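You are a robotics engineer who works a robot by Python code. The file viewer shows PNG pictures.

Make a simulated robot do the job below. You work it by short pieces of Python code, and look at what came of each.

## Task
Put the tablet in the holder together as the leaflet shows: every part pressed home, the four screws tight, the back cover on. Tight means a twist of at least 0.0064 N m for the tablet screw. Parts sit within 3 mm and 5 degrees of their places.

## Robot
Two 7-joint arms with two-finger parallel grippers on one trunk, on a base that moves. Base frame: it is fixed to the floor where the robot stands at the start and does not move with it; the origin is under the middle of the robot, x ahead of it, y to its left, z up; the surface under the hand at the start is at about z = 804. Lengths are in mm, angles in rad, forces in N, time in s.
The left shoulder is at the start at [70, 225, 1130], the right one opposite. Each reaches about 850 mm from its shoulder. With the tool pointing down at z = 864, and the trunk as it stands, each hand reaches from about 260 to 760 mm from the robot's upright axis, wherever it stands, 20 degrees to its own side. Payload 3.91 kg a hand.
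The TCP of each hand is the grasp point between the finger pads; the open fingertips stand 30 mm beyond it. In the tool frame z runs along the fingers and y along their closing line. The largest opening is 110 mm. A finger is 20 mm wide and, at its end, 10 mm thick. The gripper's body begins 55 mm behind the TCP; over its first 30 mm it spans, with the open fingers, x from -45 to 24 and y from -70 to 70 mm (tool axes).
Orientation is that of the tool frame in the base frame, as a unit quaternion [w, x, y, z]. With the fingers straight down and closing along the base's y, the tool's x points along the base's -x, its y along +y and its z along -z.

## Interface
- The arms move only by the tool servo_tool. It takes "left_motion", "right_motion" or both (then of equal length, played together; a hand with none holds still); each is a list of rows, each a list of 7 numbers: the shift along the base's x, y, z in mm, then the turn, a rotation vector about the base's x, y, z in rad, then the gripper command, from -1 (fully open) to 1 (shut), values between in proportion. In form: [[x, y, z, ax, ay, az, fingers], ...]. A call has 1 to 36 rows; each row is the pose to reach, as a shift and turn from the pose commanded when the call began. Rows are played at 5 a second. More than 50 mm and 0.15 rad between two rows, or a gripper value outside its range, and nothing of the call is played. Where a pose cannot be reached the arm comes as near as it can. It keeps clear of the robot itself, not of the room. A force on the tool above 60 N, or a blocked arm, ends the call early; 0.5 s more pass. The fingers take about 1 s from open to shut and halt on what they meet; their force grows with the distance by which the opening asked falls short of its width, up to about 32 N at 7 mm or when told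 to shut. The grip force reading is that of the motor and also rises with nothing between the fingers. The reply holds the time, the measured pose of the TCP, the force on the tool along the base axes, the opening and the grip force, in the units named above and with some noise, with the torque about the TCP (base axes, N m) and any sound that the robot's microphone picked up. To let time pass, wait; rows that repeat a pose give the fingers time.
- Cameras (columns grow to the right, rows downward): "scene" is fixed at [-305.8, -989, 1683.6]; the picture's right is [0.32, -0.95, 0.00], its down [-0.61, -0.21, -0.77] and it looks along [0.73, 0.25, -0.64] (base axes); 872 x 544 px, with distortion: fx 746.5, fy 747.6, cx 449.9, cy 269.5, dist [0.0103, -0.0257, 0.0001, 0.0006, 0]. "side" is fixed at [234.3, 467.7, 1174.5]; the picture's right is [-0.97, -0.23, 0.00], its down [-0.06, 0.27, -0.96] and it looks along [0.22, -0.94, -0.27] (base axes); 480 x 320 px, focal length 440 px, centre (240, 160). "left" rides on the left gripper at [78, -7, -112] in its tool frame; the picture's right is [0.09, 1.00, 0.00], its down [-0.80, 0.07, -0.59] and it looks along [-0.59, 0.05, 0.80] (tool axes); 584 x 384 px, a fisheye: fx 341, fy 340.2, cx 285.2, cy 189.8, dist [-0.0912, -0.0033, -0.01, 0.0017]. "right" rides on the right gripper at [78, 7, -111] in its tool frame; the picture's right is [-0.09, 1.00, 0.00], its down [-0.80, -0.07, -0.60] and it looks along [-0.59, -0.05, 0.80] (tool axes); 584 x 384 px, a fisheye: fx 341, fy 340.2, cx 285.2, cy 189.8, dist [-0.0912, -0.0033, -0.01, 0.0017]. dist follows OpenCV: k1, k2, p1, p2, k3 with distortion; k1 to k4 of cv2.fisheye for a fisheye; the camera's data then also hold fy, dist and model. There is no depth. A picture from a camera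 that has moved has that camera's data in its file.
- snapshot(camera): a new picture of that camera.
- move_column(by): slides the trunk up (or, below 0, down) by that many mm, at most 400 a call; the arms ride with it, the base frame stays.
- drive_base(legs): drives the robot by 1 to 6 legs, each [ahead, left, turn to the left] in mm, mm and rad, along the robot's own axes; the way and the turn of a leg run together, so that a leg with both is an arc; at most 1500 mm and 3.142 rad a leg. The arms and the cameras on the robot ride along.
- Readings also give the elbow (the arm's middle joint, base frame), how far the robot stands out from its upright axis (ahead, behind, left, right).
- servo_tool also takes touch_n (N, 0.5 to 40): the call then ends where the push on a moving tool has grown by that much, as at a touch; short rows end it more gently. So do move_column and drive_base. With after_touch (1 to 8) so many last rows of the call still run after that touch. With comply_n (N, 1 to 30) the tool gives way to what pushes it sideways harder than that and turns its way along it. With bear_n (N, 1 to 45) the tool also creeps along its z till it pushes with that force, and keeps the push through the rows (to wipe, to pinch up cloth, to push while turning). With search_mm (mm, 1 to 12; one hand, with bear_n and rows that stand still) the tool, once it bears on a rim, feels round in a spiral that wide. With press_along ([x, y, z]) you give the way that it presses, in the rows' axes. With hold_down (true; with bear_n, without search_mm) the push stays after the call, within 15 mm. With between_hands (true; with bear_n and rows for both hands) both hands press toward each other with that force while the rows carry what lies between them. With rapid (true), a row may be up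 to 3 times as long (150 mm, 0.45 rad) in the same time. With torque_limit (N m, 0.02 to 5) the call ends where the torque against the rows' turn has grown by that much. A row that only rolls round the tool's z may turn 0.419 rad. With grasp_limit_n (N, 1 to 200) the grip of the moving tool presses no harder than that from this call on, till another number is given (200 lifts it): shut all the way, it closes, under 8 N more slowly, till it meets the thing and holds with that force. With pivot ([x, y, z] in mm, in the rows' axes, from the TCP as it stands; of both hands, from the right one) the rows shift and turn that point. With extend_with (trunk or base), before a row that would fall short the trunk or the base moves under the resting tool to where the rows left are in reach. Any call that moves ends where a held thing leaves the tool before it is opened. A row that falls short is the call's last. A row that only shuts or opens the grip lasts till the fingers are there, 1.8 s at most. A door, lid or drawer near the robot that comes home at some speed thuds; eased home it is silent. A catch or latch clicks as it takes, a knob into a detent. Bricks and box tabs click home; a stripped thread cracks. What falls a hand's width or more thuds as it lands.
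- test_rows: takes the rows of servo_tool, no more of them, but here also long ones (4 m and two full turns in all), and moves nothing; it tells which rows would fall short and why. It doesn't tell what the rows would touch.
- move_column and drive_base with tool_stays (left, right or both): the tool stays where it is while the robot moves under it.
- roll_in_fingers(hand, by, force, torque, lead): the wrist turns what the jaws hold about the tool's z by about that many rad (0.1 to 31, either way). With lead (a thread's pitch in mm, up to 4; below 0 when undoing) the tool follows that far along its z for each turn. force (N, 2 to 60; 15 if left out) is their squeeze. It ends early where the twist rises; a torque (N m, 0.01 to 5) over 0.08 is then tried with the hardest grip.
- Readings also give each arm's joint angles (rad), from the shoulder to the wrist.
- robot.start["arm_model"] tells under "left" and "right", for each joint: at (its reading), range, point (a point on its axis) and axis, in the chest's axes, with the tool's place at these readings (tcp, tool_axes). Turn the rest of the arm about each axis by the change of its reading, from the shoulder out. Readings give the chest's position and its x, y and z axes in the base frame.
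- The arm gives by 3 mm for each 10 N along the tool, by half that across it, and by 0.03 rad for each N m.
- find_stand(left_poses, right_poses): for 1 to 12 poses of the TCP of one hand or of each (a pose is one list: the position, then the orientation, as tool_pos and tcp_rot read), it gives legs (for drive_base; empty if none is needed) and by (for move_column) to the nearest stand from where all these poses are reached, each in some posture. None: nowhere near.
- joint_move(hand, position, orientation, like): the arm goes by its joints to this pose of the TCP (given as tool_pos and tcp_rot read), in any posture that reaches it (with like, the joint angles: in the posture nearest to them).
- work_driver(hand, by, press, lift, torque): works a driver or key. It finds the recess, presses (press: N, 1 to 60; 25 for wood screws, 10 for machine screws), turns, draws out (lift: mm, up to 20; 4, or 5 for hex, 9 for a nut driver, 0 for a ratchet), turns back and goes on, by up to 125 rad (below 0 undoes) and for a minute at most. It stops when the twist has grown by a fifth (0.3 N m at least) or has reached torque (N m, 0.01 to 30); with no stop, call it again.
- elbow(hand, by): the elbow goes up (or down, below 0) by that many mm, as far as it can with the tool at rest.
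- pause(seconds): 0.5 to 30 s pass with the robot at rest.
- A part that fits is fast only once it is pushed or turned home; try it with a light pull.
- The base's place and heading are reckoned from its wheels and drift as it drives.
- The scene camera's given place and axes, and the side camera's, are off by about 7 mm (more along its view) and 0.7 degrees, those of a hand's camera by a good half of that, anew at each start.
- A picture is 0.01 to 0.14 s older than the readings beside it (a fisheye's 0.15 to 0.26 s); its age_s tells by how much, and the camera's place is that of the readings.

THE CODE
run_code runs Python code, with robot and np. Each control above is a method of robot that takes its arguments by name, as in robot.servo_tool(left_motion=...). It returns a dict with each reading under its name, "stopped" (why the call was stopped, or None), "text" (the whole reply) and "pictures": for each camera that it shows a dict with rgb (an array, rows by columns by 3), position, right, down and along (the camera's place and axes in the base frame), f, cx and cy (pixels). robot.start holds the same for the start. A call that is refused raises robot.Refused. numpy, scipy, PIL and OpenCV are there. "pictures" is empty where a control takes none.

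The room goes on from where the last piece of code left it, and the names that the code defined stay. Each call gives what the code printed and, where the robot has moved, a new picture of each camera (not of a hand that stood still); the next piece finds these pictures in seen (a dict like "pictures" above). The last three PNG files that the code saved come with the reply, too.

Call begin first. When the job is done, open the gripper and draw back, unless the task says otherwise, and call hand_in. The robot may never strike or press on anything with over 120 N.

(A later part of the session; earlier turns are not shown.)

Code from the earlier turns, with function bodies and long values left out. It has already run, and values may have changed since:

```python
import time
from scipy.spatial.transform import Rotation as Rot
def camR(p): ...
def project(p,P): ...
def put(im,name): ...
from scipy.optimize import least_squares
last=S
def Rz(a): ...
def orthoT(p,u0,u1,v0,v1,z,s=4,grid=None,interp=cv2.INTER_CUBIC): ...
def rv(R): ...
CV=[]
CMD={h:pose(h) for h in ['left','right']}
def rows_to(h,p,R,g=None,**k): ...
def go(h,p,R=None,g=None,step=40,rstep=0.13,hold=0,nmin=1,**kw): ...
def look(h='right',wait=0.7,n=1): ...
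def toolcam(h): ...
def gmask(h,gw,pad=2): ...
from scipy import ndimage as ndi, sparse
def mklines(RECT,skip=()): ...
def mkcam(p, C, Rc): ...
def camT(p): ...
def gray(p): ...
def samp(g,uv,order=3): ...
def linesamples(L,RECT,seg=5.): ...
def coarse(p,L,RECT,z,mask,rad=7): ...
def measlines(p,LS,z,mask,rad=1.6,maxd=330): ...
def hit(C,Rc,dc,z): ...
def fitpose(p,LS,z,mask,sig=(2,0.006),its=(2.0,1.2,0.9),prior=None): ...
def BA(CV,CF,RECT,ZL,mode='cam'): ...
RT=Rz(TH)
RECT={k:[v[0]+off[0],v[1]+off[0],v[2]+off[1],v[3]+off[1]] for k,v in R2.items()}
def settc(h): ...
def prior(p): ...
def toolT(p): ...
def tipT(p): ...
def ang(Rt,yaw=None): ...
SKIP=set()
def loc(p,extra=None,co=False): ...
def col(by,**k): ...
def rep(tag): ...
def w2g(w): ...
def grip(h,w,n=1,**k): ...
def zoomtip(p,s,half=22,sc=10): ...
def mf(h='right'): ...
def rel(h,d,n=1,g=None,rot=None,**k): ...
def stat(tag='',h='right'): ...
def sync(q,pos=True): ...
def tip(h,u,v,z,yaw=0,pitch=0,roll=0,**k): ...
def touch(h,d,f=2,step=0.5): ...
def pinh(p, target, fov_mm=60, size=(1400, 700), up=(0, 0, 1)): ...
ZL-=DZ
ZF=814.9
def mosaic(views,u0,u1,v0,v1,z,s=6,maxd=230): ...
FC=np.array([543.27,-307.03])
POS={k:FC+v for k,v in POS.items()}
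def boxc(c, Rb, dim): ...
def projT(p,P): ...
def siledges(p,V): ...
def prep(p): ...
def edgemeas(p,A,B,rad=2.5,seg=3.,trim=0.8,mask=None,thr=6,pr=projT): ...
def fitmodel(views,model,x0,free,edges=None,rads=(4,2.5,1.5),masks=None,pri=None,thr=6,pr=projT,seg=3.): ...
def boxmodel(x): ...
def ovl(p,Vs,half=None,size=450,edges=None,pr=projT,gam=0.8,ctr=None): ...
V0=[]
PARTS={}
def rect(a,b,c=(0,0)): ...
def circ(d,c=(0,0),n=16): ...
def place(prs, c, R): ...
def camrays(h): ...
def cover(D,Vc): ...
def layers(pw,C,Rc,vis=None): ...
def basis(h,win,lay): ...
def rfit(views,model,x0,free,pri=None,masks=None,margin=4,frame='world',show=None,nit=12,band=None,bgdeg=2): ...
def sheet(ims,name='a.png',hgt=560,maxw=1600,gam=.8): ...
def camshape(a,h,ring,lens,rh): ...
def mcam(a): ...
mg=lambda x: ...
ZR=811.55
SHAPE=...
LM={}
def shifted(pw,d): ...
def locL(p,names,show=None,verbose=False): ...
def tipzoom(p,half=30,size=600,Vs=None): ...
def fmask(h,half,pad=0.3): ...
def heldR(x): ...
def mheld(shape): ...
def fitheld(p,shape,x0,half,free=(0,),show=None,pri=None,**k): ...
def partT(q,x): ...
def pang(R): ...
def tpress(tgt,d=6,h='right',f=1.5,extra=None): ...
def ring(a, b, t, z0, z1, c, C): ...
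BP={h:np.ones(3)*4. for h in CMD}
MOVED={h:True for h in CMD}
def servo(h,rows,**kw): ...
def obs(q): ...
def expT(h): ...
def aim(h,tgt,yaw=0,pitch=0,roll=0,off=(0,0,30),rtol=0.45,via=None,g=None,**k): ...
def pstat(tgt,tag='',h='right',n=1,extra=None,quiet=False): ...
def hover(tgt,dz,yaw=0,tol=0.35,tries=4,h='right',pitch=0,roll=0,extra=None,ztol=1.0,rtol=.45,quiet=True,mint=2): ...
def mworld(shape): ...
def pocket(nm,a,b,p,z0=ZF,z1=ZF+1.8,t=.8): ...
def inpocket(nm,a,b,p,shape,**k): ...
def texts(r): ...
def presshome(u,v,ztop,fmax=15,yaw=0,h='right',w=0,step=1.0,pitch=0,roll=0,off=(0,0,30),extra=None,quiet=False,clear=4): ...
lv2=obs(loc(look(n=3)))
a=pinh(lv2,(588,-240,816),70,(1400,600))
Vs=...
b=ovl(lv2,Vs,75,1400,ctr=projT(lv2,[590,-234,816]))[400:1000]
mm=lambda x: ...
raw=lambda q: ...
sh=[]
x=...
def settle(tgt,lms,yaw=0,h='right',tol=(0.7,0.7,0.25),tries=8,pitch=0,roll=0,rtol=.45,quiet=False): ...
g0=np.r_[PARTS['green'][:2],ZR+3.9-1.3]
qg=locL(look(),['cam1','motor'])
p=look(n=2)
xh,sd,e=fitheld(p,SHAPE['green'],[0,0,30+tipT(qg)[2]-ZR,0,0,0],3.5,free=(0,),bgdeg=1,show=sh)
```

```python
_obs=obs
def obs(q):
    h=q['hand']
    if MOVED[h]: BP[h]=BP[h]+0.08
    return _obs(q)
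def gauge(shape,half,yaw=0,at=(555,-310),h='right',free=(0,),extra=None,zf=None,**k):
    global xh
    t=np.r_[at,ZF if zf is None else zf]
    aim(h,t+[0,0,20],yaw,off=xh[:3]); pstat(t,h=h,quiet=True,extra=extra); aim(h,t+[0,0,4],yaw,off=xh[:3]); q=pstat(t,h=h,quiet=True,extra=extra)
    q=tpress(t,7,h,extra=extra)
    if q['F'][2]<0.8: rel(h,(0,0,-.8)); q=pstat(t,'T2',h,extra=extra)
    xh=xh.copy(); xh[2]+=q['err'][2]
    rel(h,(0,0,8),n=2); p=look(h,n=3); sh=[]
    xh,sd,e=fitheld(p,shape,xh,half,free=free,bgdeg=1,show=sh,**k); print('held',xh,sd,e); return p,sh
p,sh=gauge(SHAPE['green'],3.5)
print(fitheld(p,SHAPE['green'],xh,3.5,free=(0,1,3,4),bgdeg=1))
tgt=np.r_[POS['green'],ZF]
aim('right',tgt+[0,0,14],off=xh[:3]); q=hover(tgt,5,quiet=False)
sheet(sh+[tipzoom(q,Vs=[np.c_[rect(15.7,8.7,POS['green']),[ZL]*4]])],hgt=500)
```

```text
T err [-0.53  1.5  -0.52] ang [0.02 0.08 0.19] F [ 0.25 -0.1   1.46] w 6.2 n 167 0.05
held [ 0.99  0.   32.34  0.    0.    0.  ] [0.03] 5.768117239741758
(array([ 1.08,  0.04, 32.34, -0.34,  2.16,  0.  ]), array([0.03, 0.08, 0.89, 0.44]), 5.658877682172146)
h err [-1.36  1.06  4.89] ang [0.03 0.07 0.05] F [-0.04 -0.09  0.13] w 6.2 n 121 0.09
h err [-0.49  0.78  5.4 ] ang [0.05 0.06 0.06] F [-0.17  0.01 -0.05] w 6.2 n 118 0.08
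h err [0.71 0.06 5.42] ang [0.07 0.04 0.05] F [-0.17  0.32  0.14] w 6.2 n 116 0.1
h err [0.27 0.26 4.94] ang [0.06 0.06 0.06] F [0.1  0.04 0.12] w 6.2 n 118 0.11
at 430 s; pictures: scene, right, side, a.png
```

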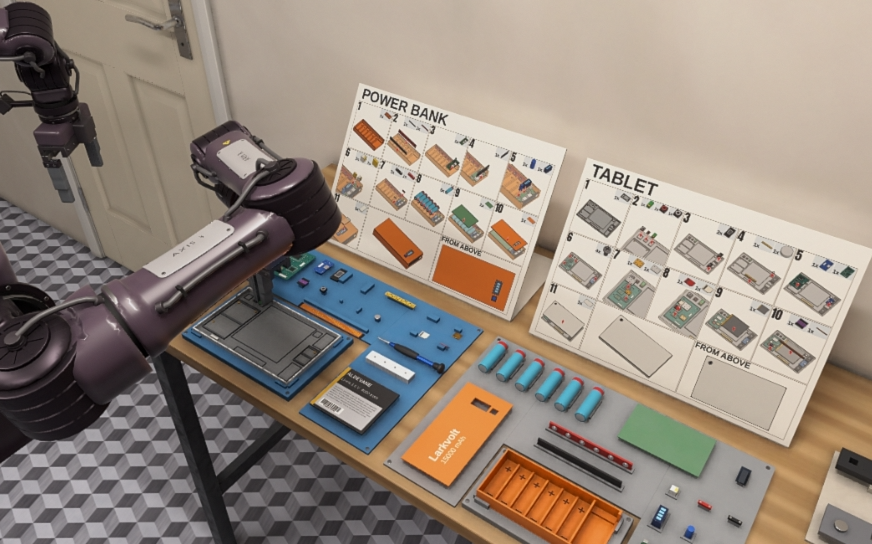

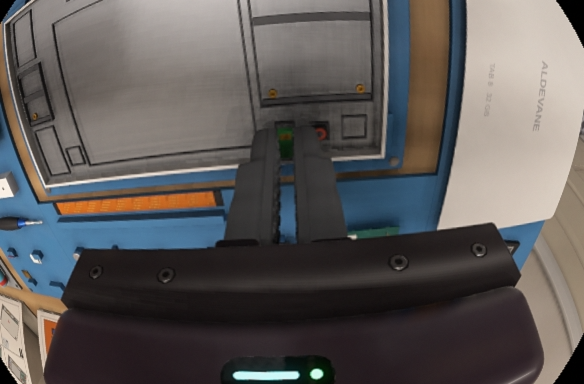

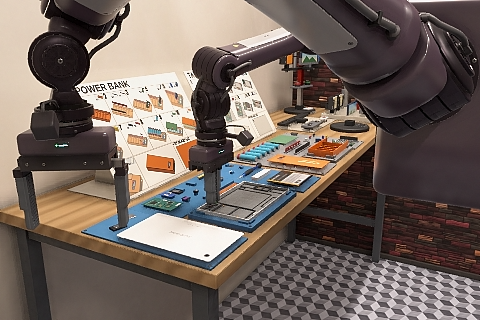

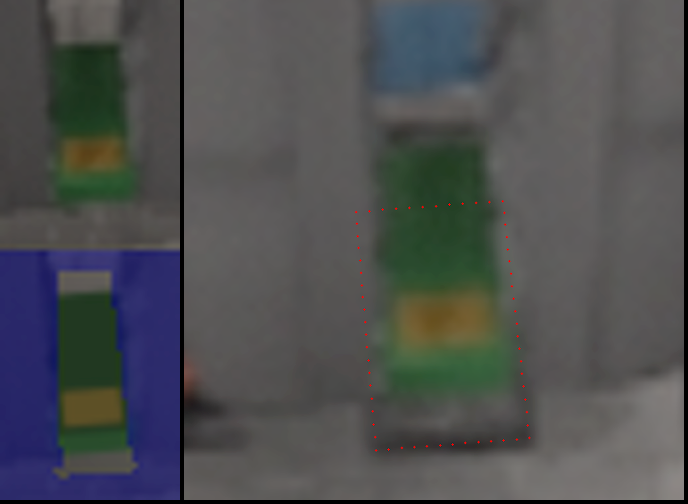

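```python
rel('right',(-0.2,-0.1,-7),n=18,touch_n=1.5); q=pstat(tgt); print(tipT(q)-[0,0,ZF])
rel('right',(0,0,-.7)); q=pstat(tgt); print(tipT(q)-[0,0,ZF],last['right_moment'])
```

```text
err [0.15 0.36 3.74] ang [0.09 0.1  0.04] F [-1.65  0.25  1.59] w 6.2 n 118 0.1
[ 594.42 -249.66    6.07]
 err [ 0.06 -0.03  3.53] ang [0.07 0.15 0.04] F [-3.12  0.5   4.08] w 6.2 n 117 0.08
[ 594.33 -250.06    5.86] [0.01, 0.03, 0.01]
at 433 s; pictures: scene, side
```

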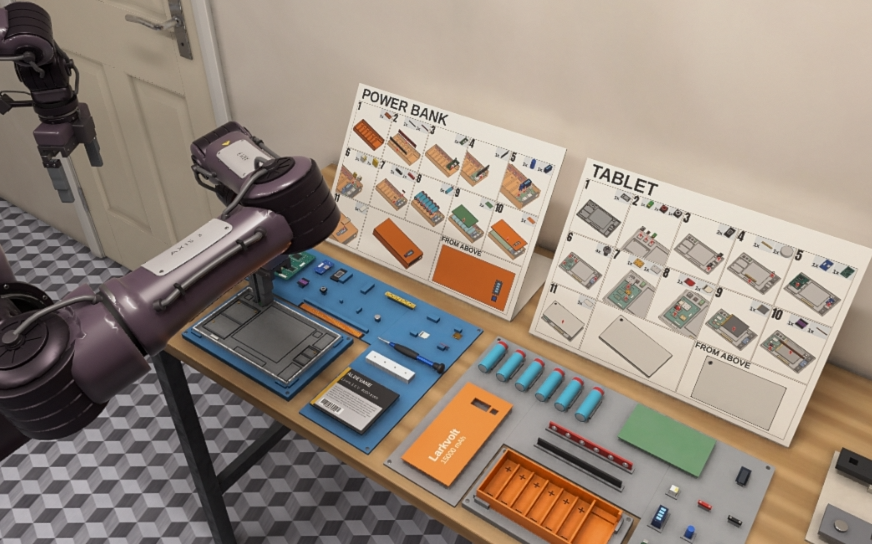

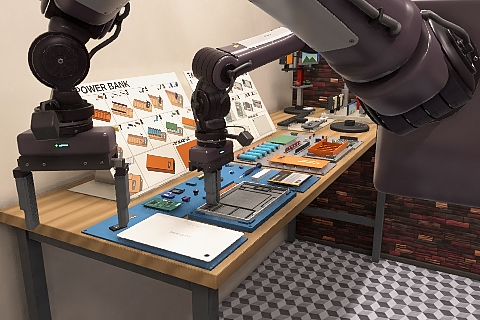

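```python
rel('right',(-0.9,0,0.3),n=2); q=pstat(tgt); print(tipT(q)-[0,0,ZF])
rel('right',(0,0,-3),n=8,touch_n=1.5); q=pstat(tgt); print(tipT(q)-[0,0,ZF])
```

```text
err [-0.01  0.13  3.5 ] ang [0.04 0.07 0.08] F [-1.87 -0.23  1.66] w 6.2 n 118 0.09
[ 594.25 -249.9     5.84]
 err [-0.87  0.11  2.43] ang [0.05 0.05 0.08] F [0.   0.26 0.03] w 6.2 n 115 0.08
[ 593.39 -249.92    4.76]
at 437 s; pictures: scene, side
```

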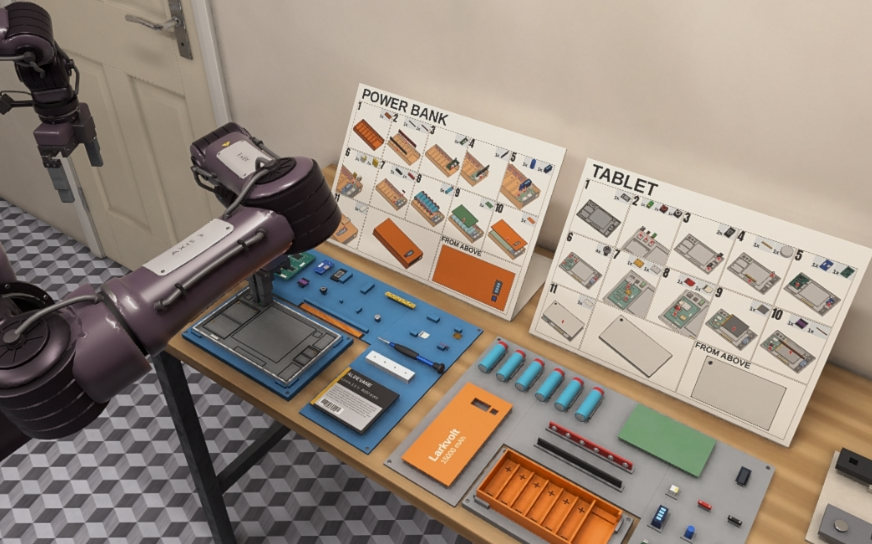

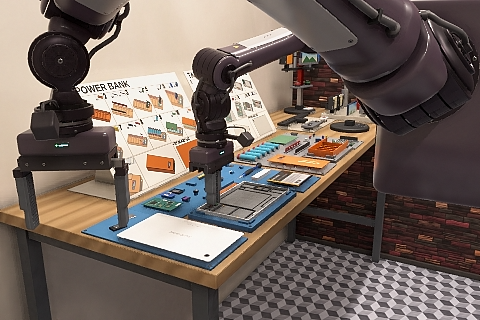

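```python
rel('right',(0.7,0,-1.0),n=3); q=pstat(tgt); print(tipT(q)-[0,0,ZF])
if q['F'][2]<1.5:
    rel('right',(0,0,-1.0),n=3); q=pstat(tgt); print(tipT(q)-[0,0,ZF],last['right_moment'])
```

```text
err [-1.1  -0.38  1.82] ang [ 0.09  0.   -0.12] F [-0.02  0.94  3.53] w 6.2 n 116 0.08
[ 593.16 -250.42    4.16]
at 438 s; pictures: scene, side
```

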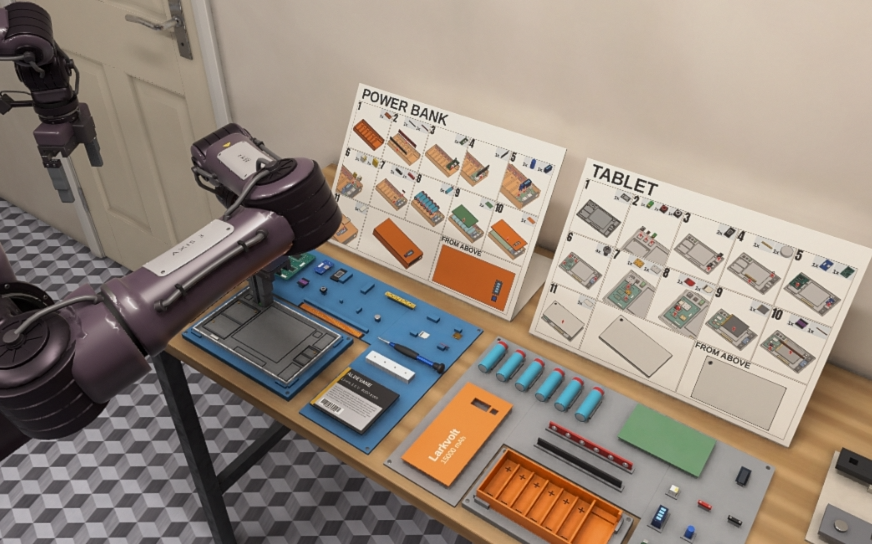

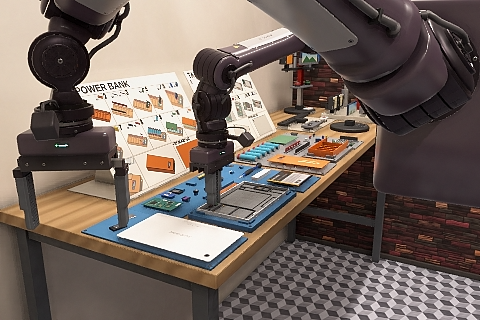

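```python
for i in range(4):
    e=q['err']; rel('right',(min(0.8,-e[0]),-e[1]*.6,0.4 if q['F'][2]>2.5 else -0.3),n=2); q=pstat(tgt); print(tipT(q)-[0,0,ZF],last['right_moment'])
    if q['err'][0]>-0.5 and abs(q['err'][1])<.5: break
p=look(n=2); print(fitheld(p,SHAPE['green'],xh,3.5,free=(0,4),bgdeg=1))
sheet([tipzoom(q,Vs=[np.c_[rect(15.7,8.7,POS['green']),[ZL]*4]],half=45)],hgt=500)
```

```text
err [-1.06 -0.28  1.92] ang [0.08 0.08 0.05] F [-0.4  -0.6   2.32] w 6.2 n 115 0.09
[ 593.21 -250.31    4.26] [0.06, 0.03, 0.01]
 err [-0.8  -0.22  1.78] ang [0.06 0.52 0.16] F [-5.66 -2.54  4.91] w 6.2 n 115 0.09
[ 593.48 -250.25    4.11] [0.01, 0.18, 0.02]
 err [-0.8  -0.21  1.88] ang [0.1  0.75 0.16] F [-7.42 -1.95  3.3 ] w 6.2 n 117 0.09
[ 593.49 -250.24    4.2 ] [0.09, 0.22, 0.0]
 err [-0.8  -0.16  1.91] ang [0.1  0.89 0.26] F [-9.52 -3.59  3.76] w 6.2 n 116 0.08
[ 593.5  -250.18    4.24] [0.03, 0.3, 0.0]
(array([ 1.21,  0.  , 32.34,  0.  ,  4.37,  0.  ]), array([0.09, 0.93]), 7.388758377108889)
at 444 s; pictures: scene, side, a.png
```

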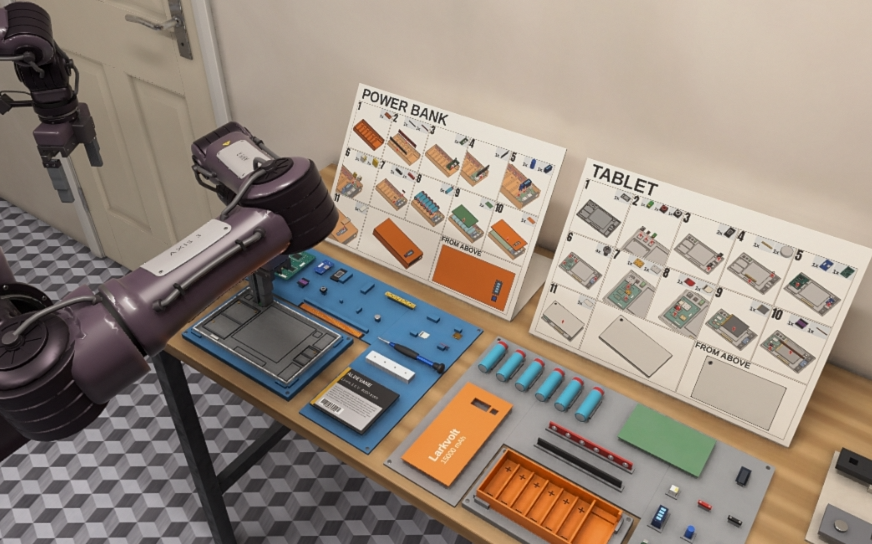

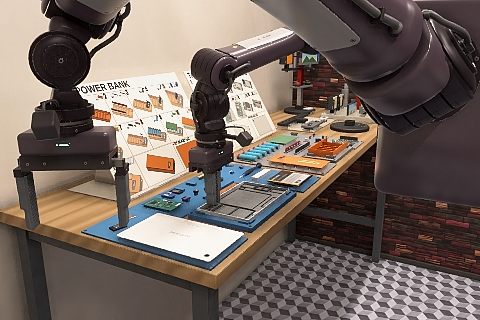

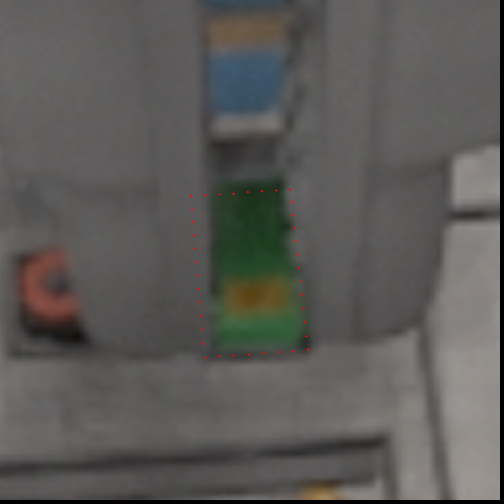

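```python
rel('right',(-1.8,-0.4,0.6),n=3); q=pstat(tgt); print(tipT(q)-[0,0,ZF])
if q['F'][0]<-3: rel('right',(-0.7,0,0),n=2); q=pstat(tgt)
r=grip('right',11); q=pstat(tgt,n=2)
rel('right',(-2,0,12),n=4); grip('right',50); q2=obs(loc(look(n=3)))
sh=[]
x,sd,e=rfit([q2],mworld(SHAPE['green']),np.r_[tgt+[0,0,.8],0,0,0],[0,1,3,4],show=sh,margin=1,bgdeg=1); print(x-np.r_[tgt,0,0,0],sd,e)
sheet(sh+[tipzoom(q,half=45),ovl(q2,[np.zeros((0,3))],45,560,ctr=projT(q2,tgt))])
```

```text
err [-0.85  0.02  2.13] ang [0.07 0.36 0.12] F [-3.65 -0.7   0.59] w 6.2 n 115 0.08
[ 593.43 -250.      4.46]
 err [-0.83  0.02  2.09] ang [0.07 0.36 0.11] F [-3.23 -0.65  0.5 ] w 6.2 n 114 0.09
 err [-0.85 -0.28  2.46] ang [ 0.05  0.12 -0.14] F [-2.78 -0.41 -0.01] w 11.1 n 115 0.1
[-0.3   0.28  0.8   2.3   2.05  0.  ] [0.06 0.03 0.31 0.58] 5.343122964213486
at 452 s; pictures: scene, right, side, a.png
```

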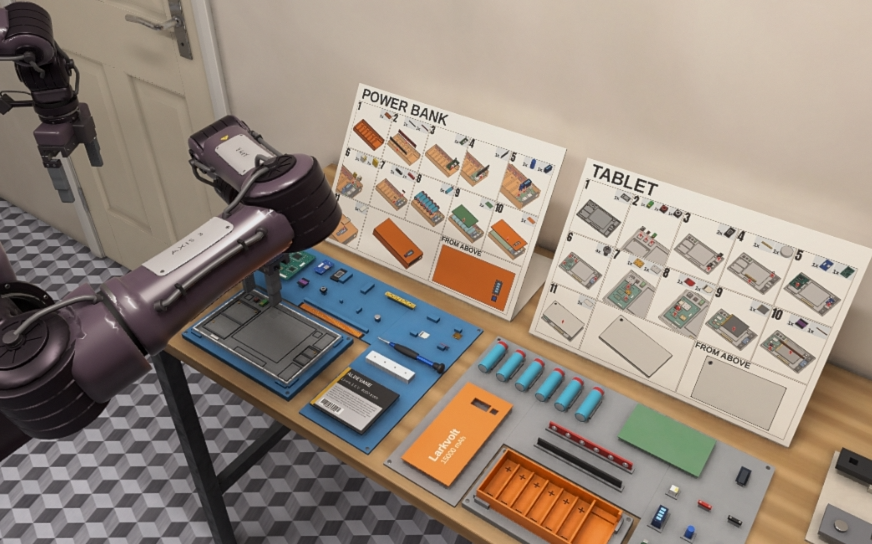

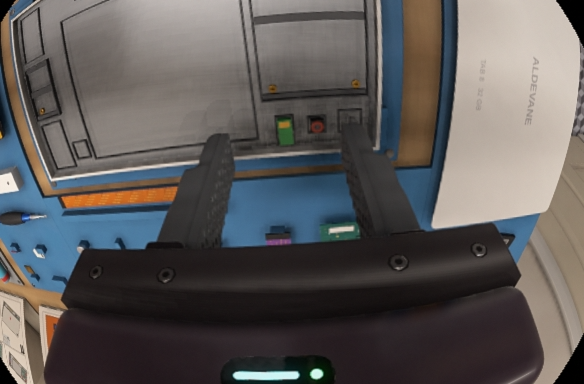

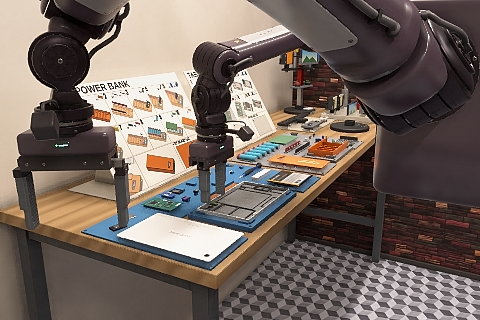

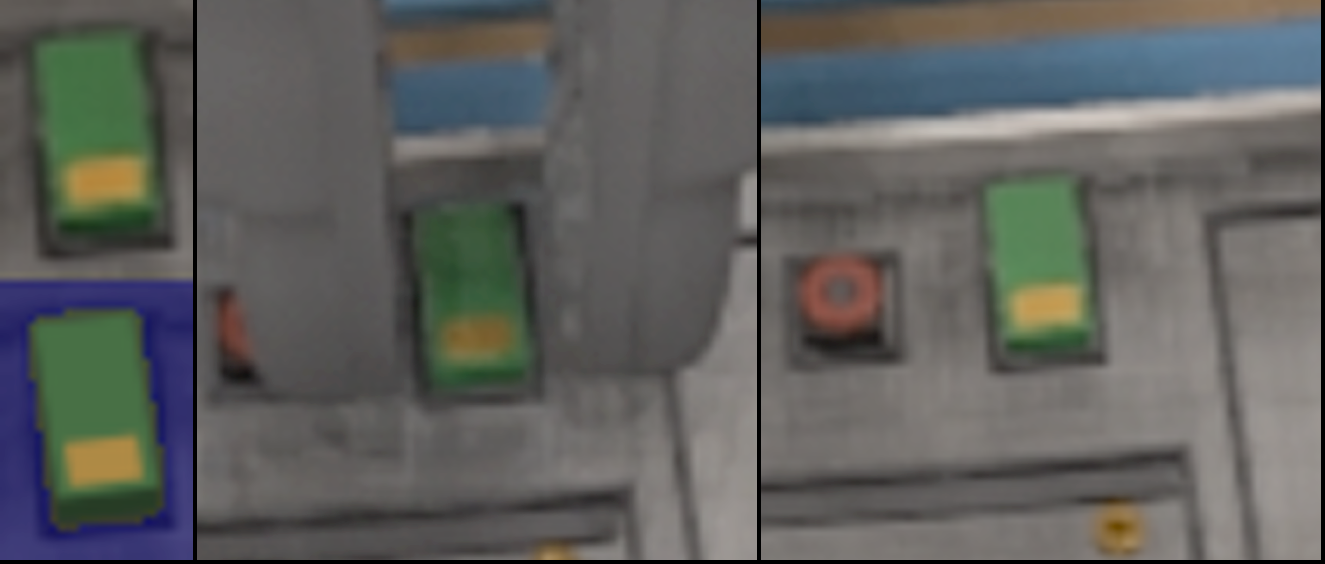

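```python
SKIP.add('green')
q=presshome(591,-253,ZF+3.9,fmax=12,step=1.3)
grip('right',60); q2=obs(loc(look(n=3))); sh=[]
x,sd,e=rfit([q2],mworld(SHAPE['green']),np.r_[tgt+[0,0,.4],0,0,0],[1,2,3],show=sh,margin=1,bgdeg=1); print(x-np.r_[tgt,0,0,0],sd,e)
```

```text
>> heard: snap
['heard: snap', "stopped in row 10 (right hand): the force on the tool changed by as much as was asked; the commanded pose now lies on the row's line, as far along as the tool got"]
  touch at [-0.62 -0.07  0.91] F [1.01 0.39 1.74]
   at [-0.43 -0.06  1.01] F [ 0.16 -0.62  2.46]
   at [-0.47 -0.08  0.98] F [ 0.73 -0.71  4.88]
   at [-0.45 -0.1   0.86] F [ 0.75 -0.25  8.11]
   at [-0.47 -0.07  0.85] F [ 1.11 -2.3  10.78]
   at [-0.43 -0.07  0.84] F [-0.29 -1.92 10.69]
   at [-0.42 -0.09  0.8 ] F [-2.03 -1.92 12.89]
  end [-0.42 -0.09  0.8 ] [-2.03 -1.92 12.89]
[0.   0.19 0.82 1.82 0.   0.  ] [0.03 0.04 0.34] 5.442104350914383
at 468 s; pictures: scene, right, side
```

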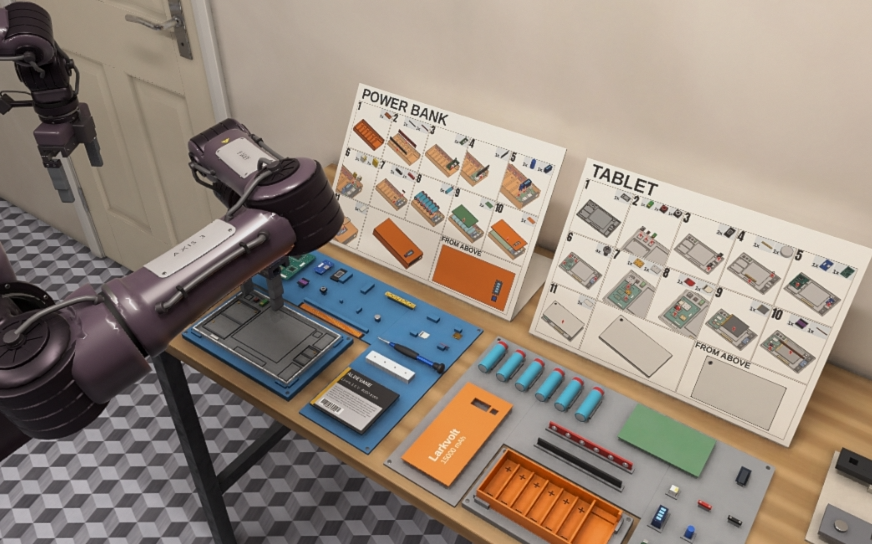

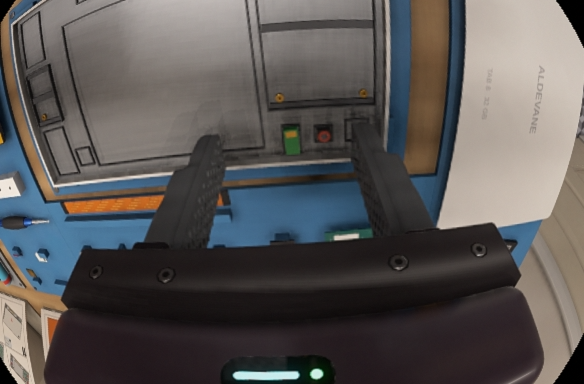

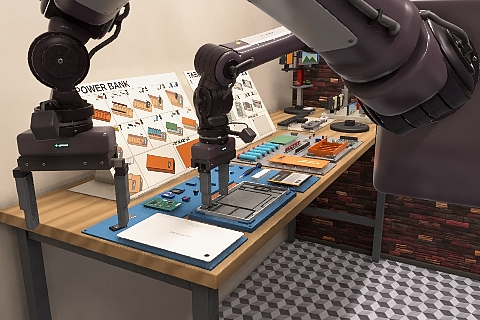

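```python
VS={}
aim('right',(635,-300,850),90,g=1)
for yw,vv in [(90,[-260,-340,-420,-480]),(270,[-440,-360,-280,-200])]:
    if yw==270: aim('right',(635,-460,855),180)
    for v in vv:
        aim('right',(635,v,850),yw); q=obs(loc(look(n=2))); VS[yw,v]=q; print(yw,v,q['n'],round(q['rms'],2),tipT(q),last['right_joint angles'][-1])
put(orthoT(VS[90,-260],650,770,-330,-170,ZR,8,10),'a.png')
put(orthoT(VS[270,-440],650,770,-540,-380,ZR,8,10),'b.png')
```

```text
90 -260 98 0.06 [ 635.09 -260.81  848.43] 1.281
90 -340 148 0.07 [ 634.92 -339.41  850.13] 1.155
90 -420 83 0.1 [ 634.61 -420.15  851.83] 0.981
90 -480 20 0.42 [ 635.28 -481.02  849.34] 0.84
270 -440 77 0.05 [ 635.89 -440.35  849.75] -2.217
270 -360 129 0.05 [ 633.21 -356.89  848.39] -2.04
270 -280 116 0.13 [ 635.28 -280.01  852.28] -1.943
270 -200 58 0.21 [ 635.62 -200.04  850.37] -1.899
at 491 s; pictures: scene, right, side, a.png, b.png
```

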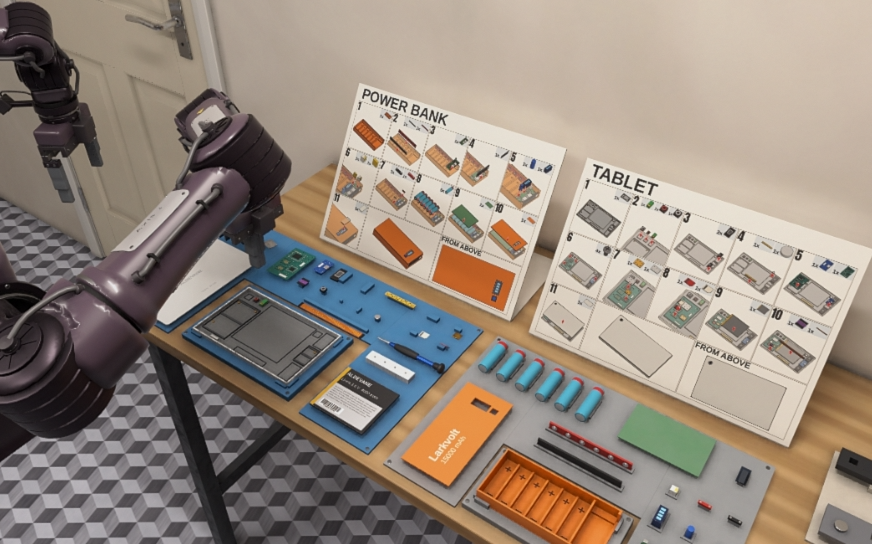

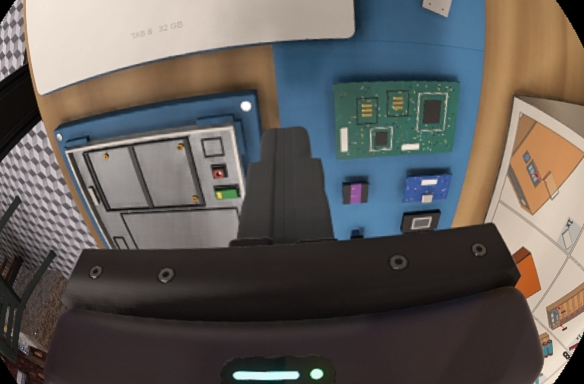

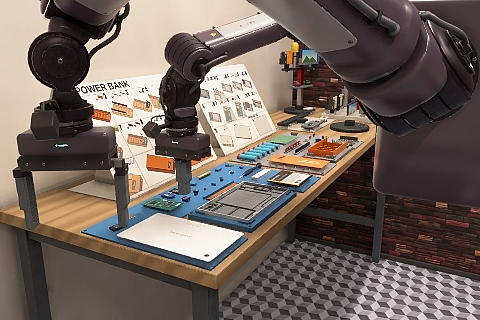

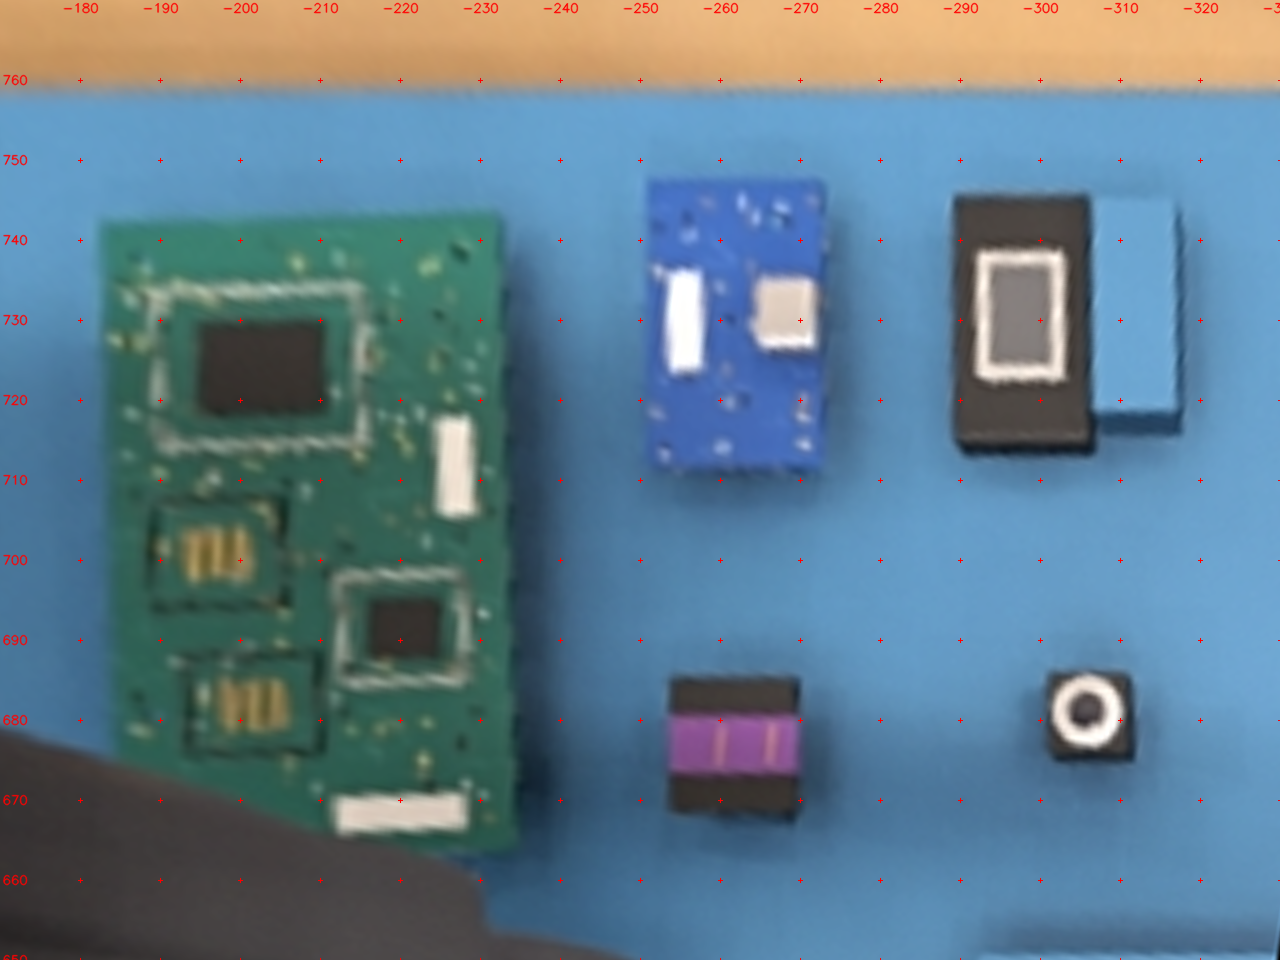

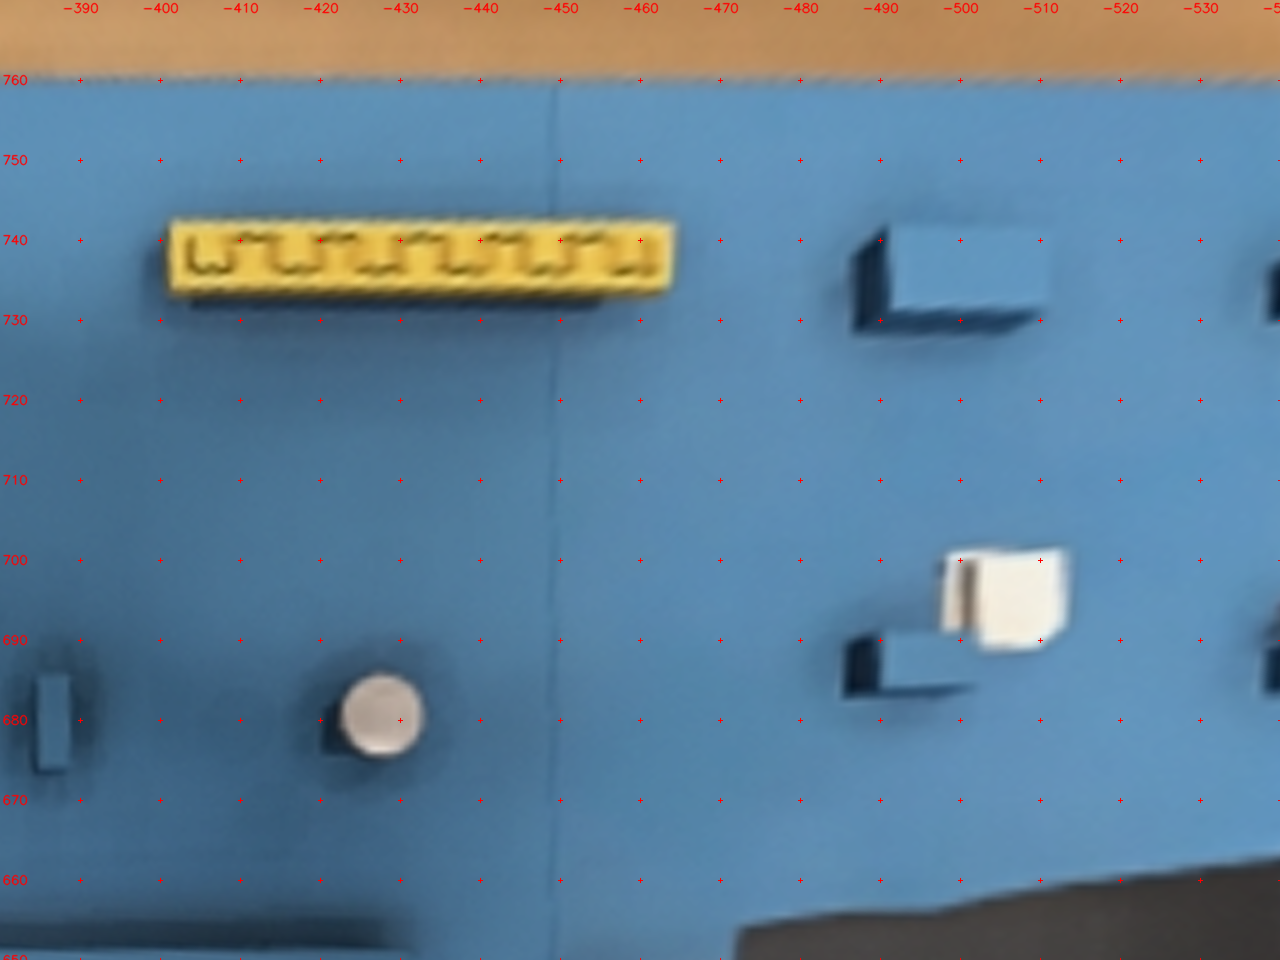

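```python
def measl(p,LS,mask,rad=1.6,maxd=300):
    # LS: k, axis, c, along, w, z, polarity(1 dark,-1 bright), half width*10
    g=ndi.spline_filter(gray(p)); kk=16; t=np.arange(-rad-1.8,rad+1.81,0.1); a=np.linspace(-.4,.4,7)
    nn=LS[:,2,None,None]+t[None,:,None]+0*a; al=LS[:,3,None,None]+LS[:,4,None,None]*a[None,None,:]+0*t[None,:,None]
    ax=LS[:,1,None,None]; Pt=np.stack([np.where(ax==0,nn,al),np.where(ax==0,al,nn),nn*0+LS[:,5,None,None]],-1)
    uv=project(p,Pt@RT.T); ok=samp(mask,uv,0).min((1,2))>0
    ok&=(uv[...,0].min((1,2))>2)&(uv[...,0].max((1,2))<581)&(uv[...,1].min((1,2))>2)
    pr=samp(g,np.clip(uv,0,583)).mean(2)*LS[:,6,None]; pr=ndi.gaussian_filter1d(pr,2,axis=1); n=np.arange(len(LS)); tt=t[kk:-kk]
    idx=np.arange(kk,len(t)-kk)[None]; hw=LS[:,7].astype(int)[:,None]; lo=pr[n[:,None],idx-hw]; hi=pr[n[:,None],idx+hw]; mid=pr[:,kk:-kk]
    resp=(lo+hi)/2-mid
    gr=np.gradient(pr,axis=1); rb=(gr[n[:,None],idx+10]-gr[n[:,None],idx-10])*10
    resp=np.where(LS[:,6,None]<0,rb,resp)
    i=resp.argmax(1); ok&=(i>0)&(i<len(tt)-1); i=np.clip(i,1,len(tt)-2)
    y0,y1,y2=resp[n,i-1],resp[n,i],resp[n,i+1]; off=tt[i]+.05*(y0-y2)/np.minimum(y0-2*y1+y2,-1e-9)
    ok&=(y1>0.10)&(np.minimum(lo[n,i],hi[n,i])-mid[n,i]>0.05)
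    c=LS[:,2]+off; Pm=np.stack([np.where(LS[:,1]==0,c,LS[:,3]),np.where(LS[:,1]==0,LS[:,3],c),LS[:,5]],-1)
    d=Pm@RT.T-p['position']; dist=np.linalg.norm(d,axis=1); ok&=dist<maxd
    return LS[ok],(d@camR(p).T/dist[:,None])[ok],off[ok]
LINES={}
for n_,i,ax,lo,hi in mklines(RECT): LINES[n_,i]=[ax,RECT[n_][i],lo,hi,ZL,1,12]
for i,c in enumerate([FC[0]-61.5,FC[0]+61.5]): LINES['rim',i]=[0,c,FC[1]-101,FC[1]+101,820.7,-1,16]
for i,c in enumerate([FC[1]-104.05,FC[1]+104.05]): LINES['rim',2+i]=[1,c,FC[0]-58,FC[0]+58,820.7,-1,16]
def getLS(skip=(),LINES=LINES):
    out=[]
    for k,(key,(ax,c,lo,hi,z,pol,hw)) in enumerate(LINES.items()):
        if key[0] in skip or key in skip: continue
        ns=max(1,int(round((hi-lo)/5))); w=(hi-lo)/ns
        out+=[(k,ax,c,lo+(j+.5)*w,w,z,pol,hw) for j in range(ns)]
    return np.array(out)
def fitp(p,LS,mask,pr,sig=(0.6,0.0015),its=(2.0,1.2,0.8)):
    C0,Rc0=pr; C,Rc=camT(p); x=np.r_[C-C0,Rot.from_matrix(Rc0.T@Rc).as_rotvec()]
    for rad in its:
        l,dc,_=measl(p,LS,mask,rad); n=np.arange(len(l)); ax=l[:,1].astype(int)
        def f(x):
            H=hit(C0+x[:3],Rc0@Rot.from_rotvec(x[3:]).as_matrix(),dc,l[:,5])
            return np.r_[(H[n,ax]-l[:,2])/0.15,x[:3]/sig[0],x[3:]/sig[1]]
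        o=least_squares(f,x,loss='soft_l1',x_scale=[1,1,1,.005,.005,.005]); x=o.x
        p=mkcam(p,C0+x[:3],Rc0@Rot.from_rotvec(x[3:]).as_matrix())
    p['n']=len(l); p['rms']=float(np.median(np.abs(o.fun[:-6]))*.15*1.48) if len(l) else 9
    return p
def refit_lines(views,keys,skip):
    res={}
    base=getLS(skip); qs=[fitp(v,base,gmask(v['hand'],v['gw']),camT(prior(v.get('raw',v)))) for v in views]
    names=list(LINES)
    for key in keys:
        k=names.index(key); al=getLS(); al=al[al[:,0]==k]; A=[];b=[]
        for q in qs:
            l,dc,off=measl(q,al,gmask(q['hand'],q['gw']),1.5,230); d=dc@camT(q)[1]; ax=LINES[key][0]
            A+=[[1,di[ax]/-di[2]] for di in d]; b+=list(off)
        A=np.array(A); b=np.array(b); o=least_squares(lambda x:A@x-b,[0,0],loss='soft_l1',f_scale=.1)
        print(key,len(b),o.x,round(np.median(np.abs(o.fun))*1.48,3)); res[key]=o.x
    return res
keys=[k for k in LINES if k[0] in('rim','main','usb','bat')]
res=refit_lines(CV,keys,('rim','main','usb'))
```

```text
('bat', 0) 274 [ 0. -0.] 0.063
('bat', 1) 260 [-0.   -0.01] 0.067
('bat', 2) 303 [0.   0.02] 0.042
('bat', 3) 314 [ 0.   -0.01] 0.053
('main', 2) 246 [-0.17  0.6 ] 0.055
('main', 3) 128 [-0.4   0.68] 0.062
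('usb', 2) 74 [0.21 0.44] 0.112
('usb', 3) 97 [0.19 0.55] 0.044
('rim', 0) 283 [-0.11 -0.31] 0.107
('rim', 1) 367 [ 0.11 -0.03] 0.13
('rim', 2) 224 [ 0.07 -0.01] 0.082
('rim', 3) 177 [-0.13  0.2 ] 0.095
at 491 s; pictures: none, as the robot has not moved
```

```python
for k,x in res.items():
    if k[0]!='bat': LINES[k][1]+=x[0]; LINES[k][4]+=x[1]
def loc(p,extra=None,co=False):
    p=p.get('raw',p); q=prior(p); m=gmask(p['hand'],p['gw'])
    if extra is not None: m=m&extra
    q=fitp(q,getLS(SKIP),m,camT(q)); q['raw']=p; return q
for k in VS:
    if k[1]==-480: continue
    q=VS[k]; p=dict(q); 
    q2=fitp(q,getLS(SKIP),gmask('right',0),camT(q),sig=(1,.002)); print(k,camT(q2)[0]-camT(q)[0],q2['n'],round(q2['rms'],2)); VS[k]=q2
def fitpart(name,views,model,x0,free,pri,**k):
    t0=time.time(); x,sd,e=rfit(views,model,x0,free,pri=pri,show=sh,nit=8,**k); print(name,x,'sd',sd.max().round(2),round(e,1),round(time.time()-t0)); PARTS[name]=x; LM[name]=model(x); return x
sh=[]
fitpart('motor',[VS[90,-420],VS[270,-440]],mm,[680.2,-426.5,ZR,3,6,8,0,0,10],[0,1,3,4,5,6,7,8],[3,3,1,2,2,1,1,.3])
def Wd(x,prs): return place(prs,x[:3],Rz(np.radians(x[3])))
mp=lambda x: place([(rect(10,10),-6.5,0)],x[:3],np.eye(3))+Wd(x,[(rect(x[4],x[5]),0,x[6]),(rect(x[7],x[5]),x[6],x[6])])
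fitpart('purple',[VS[90,-260],VS[270,-280]],mp,[677,-261.5,ZR,0,17,16,1.3,7.5],[0,1,3,4,5,6,7],[3,3,3,1,1,1,1])
ms=lambda x: place([(rect(27,10.8,(732,-312)),805,ZR)],np.zeros(3),np.eye(3))+Wd(x,[(rect(32,18),0,x[4]),(rect(x[5],x[6]),x[4],x[4]+.1),(rect(x[7],x[8]),x[4]+.1,x[4]+.1)])
fitpart('spk1',[VS[90,-340],VS[270,-280]],ms,[730.5,-297.5,805.5,0,4,16.5,11,13,8],range(9),[3,3,1,3,1,1,1,1,1])
ma=lambda x: place([(rect(5,52),-6.5,0)],x[:3],np.eye(3))+Wd(x,[(rect(x[4],x[5]),0,x[6])])
fitpart('ant',[VS[90,-420],VS[270,-440]],ma,[737.5,-432,ZR,0,8,62,2],[0,1,3,4,5,6],[3,3,3,1,1,1],band=3)
sheet(sh,hgt=400)
```

```text
(90, -260) [-0.29 -0.34  0.33] 158 0.08
(90, -340) [-0.27 -0.33  0.02] 199 0.05
(90, -420) [-0.18 -0.   -0.23] 119 0.07
(270, -440) [-0.31  0.04  0.2 ] 119 0.04
(270, -360) [-0.22  0.42  0.07] 191 0.05
(270, -280) [ 0.48 -0.18 -0.98] 181 0.05
(270, -200) [-0.06 -0.9  -0.41] 88 0.08
motor [ 679.93 -426.86  811.55    2.64    5.63    8.67   -0.24    0.09   10.02] sd 0.12 8.7 2
purple [ 677.21 -261.93  811.55   -0.53   16.68   16.07    0.33    7.1 ] sd 0.08 7.2 7
spk1 [ 732.39 -297.13  805.47    0.3     3.55   16.88   11.54   12.5     7.66] sd 0.09 12.8 19
ant [ 737.12 -431.73  811.55   -0.2     8.21   62.17    1.86] sd 0.08 19.9 10
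at 491 s; pictures: a.png
```

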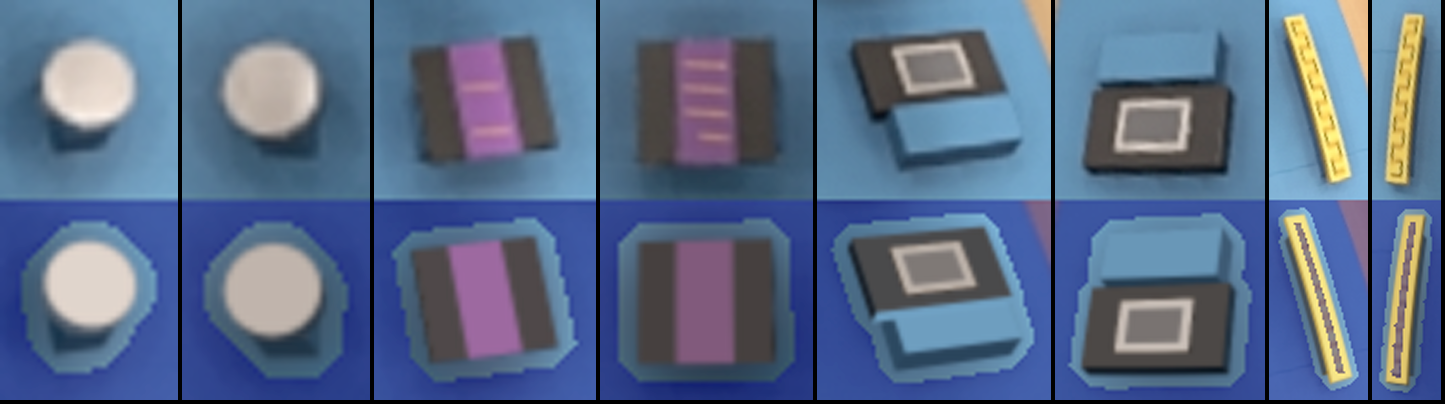

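```python
LM['green']=LM['green'][:1]
aim('right',(660,-280,850),135,g=w2g(20)); aim('right',(670,-300,840),0)
g0=np.r_[PARTS['cam1'][:2],ZR+4.0-1.2]; lm=['cam1','purple','motor']
settle(g0+[0,0,10],lm,tries=1); settle(g0+[0,0,4],lm,tries=1)
q=settle(g0,lm,tol=(0.8,0.7,0.3))
r=grip('right',0,grasp_limit_n=15); qg=locL(look(),lm[1:]); print(tipT(qg)-g0,last['right_grip_width'],last['right_grip_force'],mf())
rel('right',(0,0,20),n=2); p=look(n=2); sh=[]
xh,sd,e=fitheld(p,SHAPE['cam1'],[0,0,30+tipT(qg)[2]-ZR,0,0,0],5,free=(0,),bgdeg=1,show=sh); print(xh,sd,e)
p,sh2=gauge(SHAPE['cam1'],5)
print(fitheld(p,SHAPE['cam1'],xh,5,free=(0,1,3,4),bgdeg=1))
sheet(sh+sh2+[tipzoom(p)],hgt=400)
```

```text
settle [-1.73 -3.01 -1.79] [-0.15 -0.17 -0.48] 2.19 [ 0.11 -0.06  0.05]
  settle [0.88 0.3  0.16] [-0.16 -0.11  0.15] 1.96 [-0.08  0.11 -0.33]
  settle [1.02 0.39 0.56] [-0.15 -0.15  0.11] 1.79 [ 0.19 -0.05  0.23]
  settle [0.68 1.11 0.38] [-0.19 -0.06  0.09] 2.36 [-0.38  0.01  0.13]
  settle [0.99 0.03 0.16] [-0.18 -0.11  0.12] 2.02 [ 0.08 -0.18 -0.21]
  settle [0.12 0.63 0.35] [-0.19 -0.19  0.1 ] 1.79 [ 0.01 -0.1   0.1 ]
  settle [ 0.47 -0.14 -0.14] [-0.16 -0.11  0.14] 1.94 [-0.11  0.29 -0.27]
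[ 0.35 -0.13  0.29] 9.2 19.6 [-0.33  0.   -0.02]
[ 0.36  0.   33.09  0.    0.    0.  ] [0.02] 7.208064623667691
T err [ 1.31 -0.43 -0.92] ang [-0.16 -0.01 -0.02] F [-0.33 -0.25  3.81] w 9.2 n 226 0.07
held [ 0.87  0.   32.17  0.    0.    0.  ] [0.02] 6.37076897755595
(array([ 0.87, -0.02, 32.17,  0.44, -0.12,  0.  ]), array([0.04, 0.02, 0.54, 0.49]), 6.3980999581999)
at 523 s; pictures: scene, right, side, a.png
```

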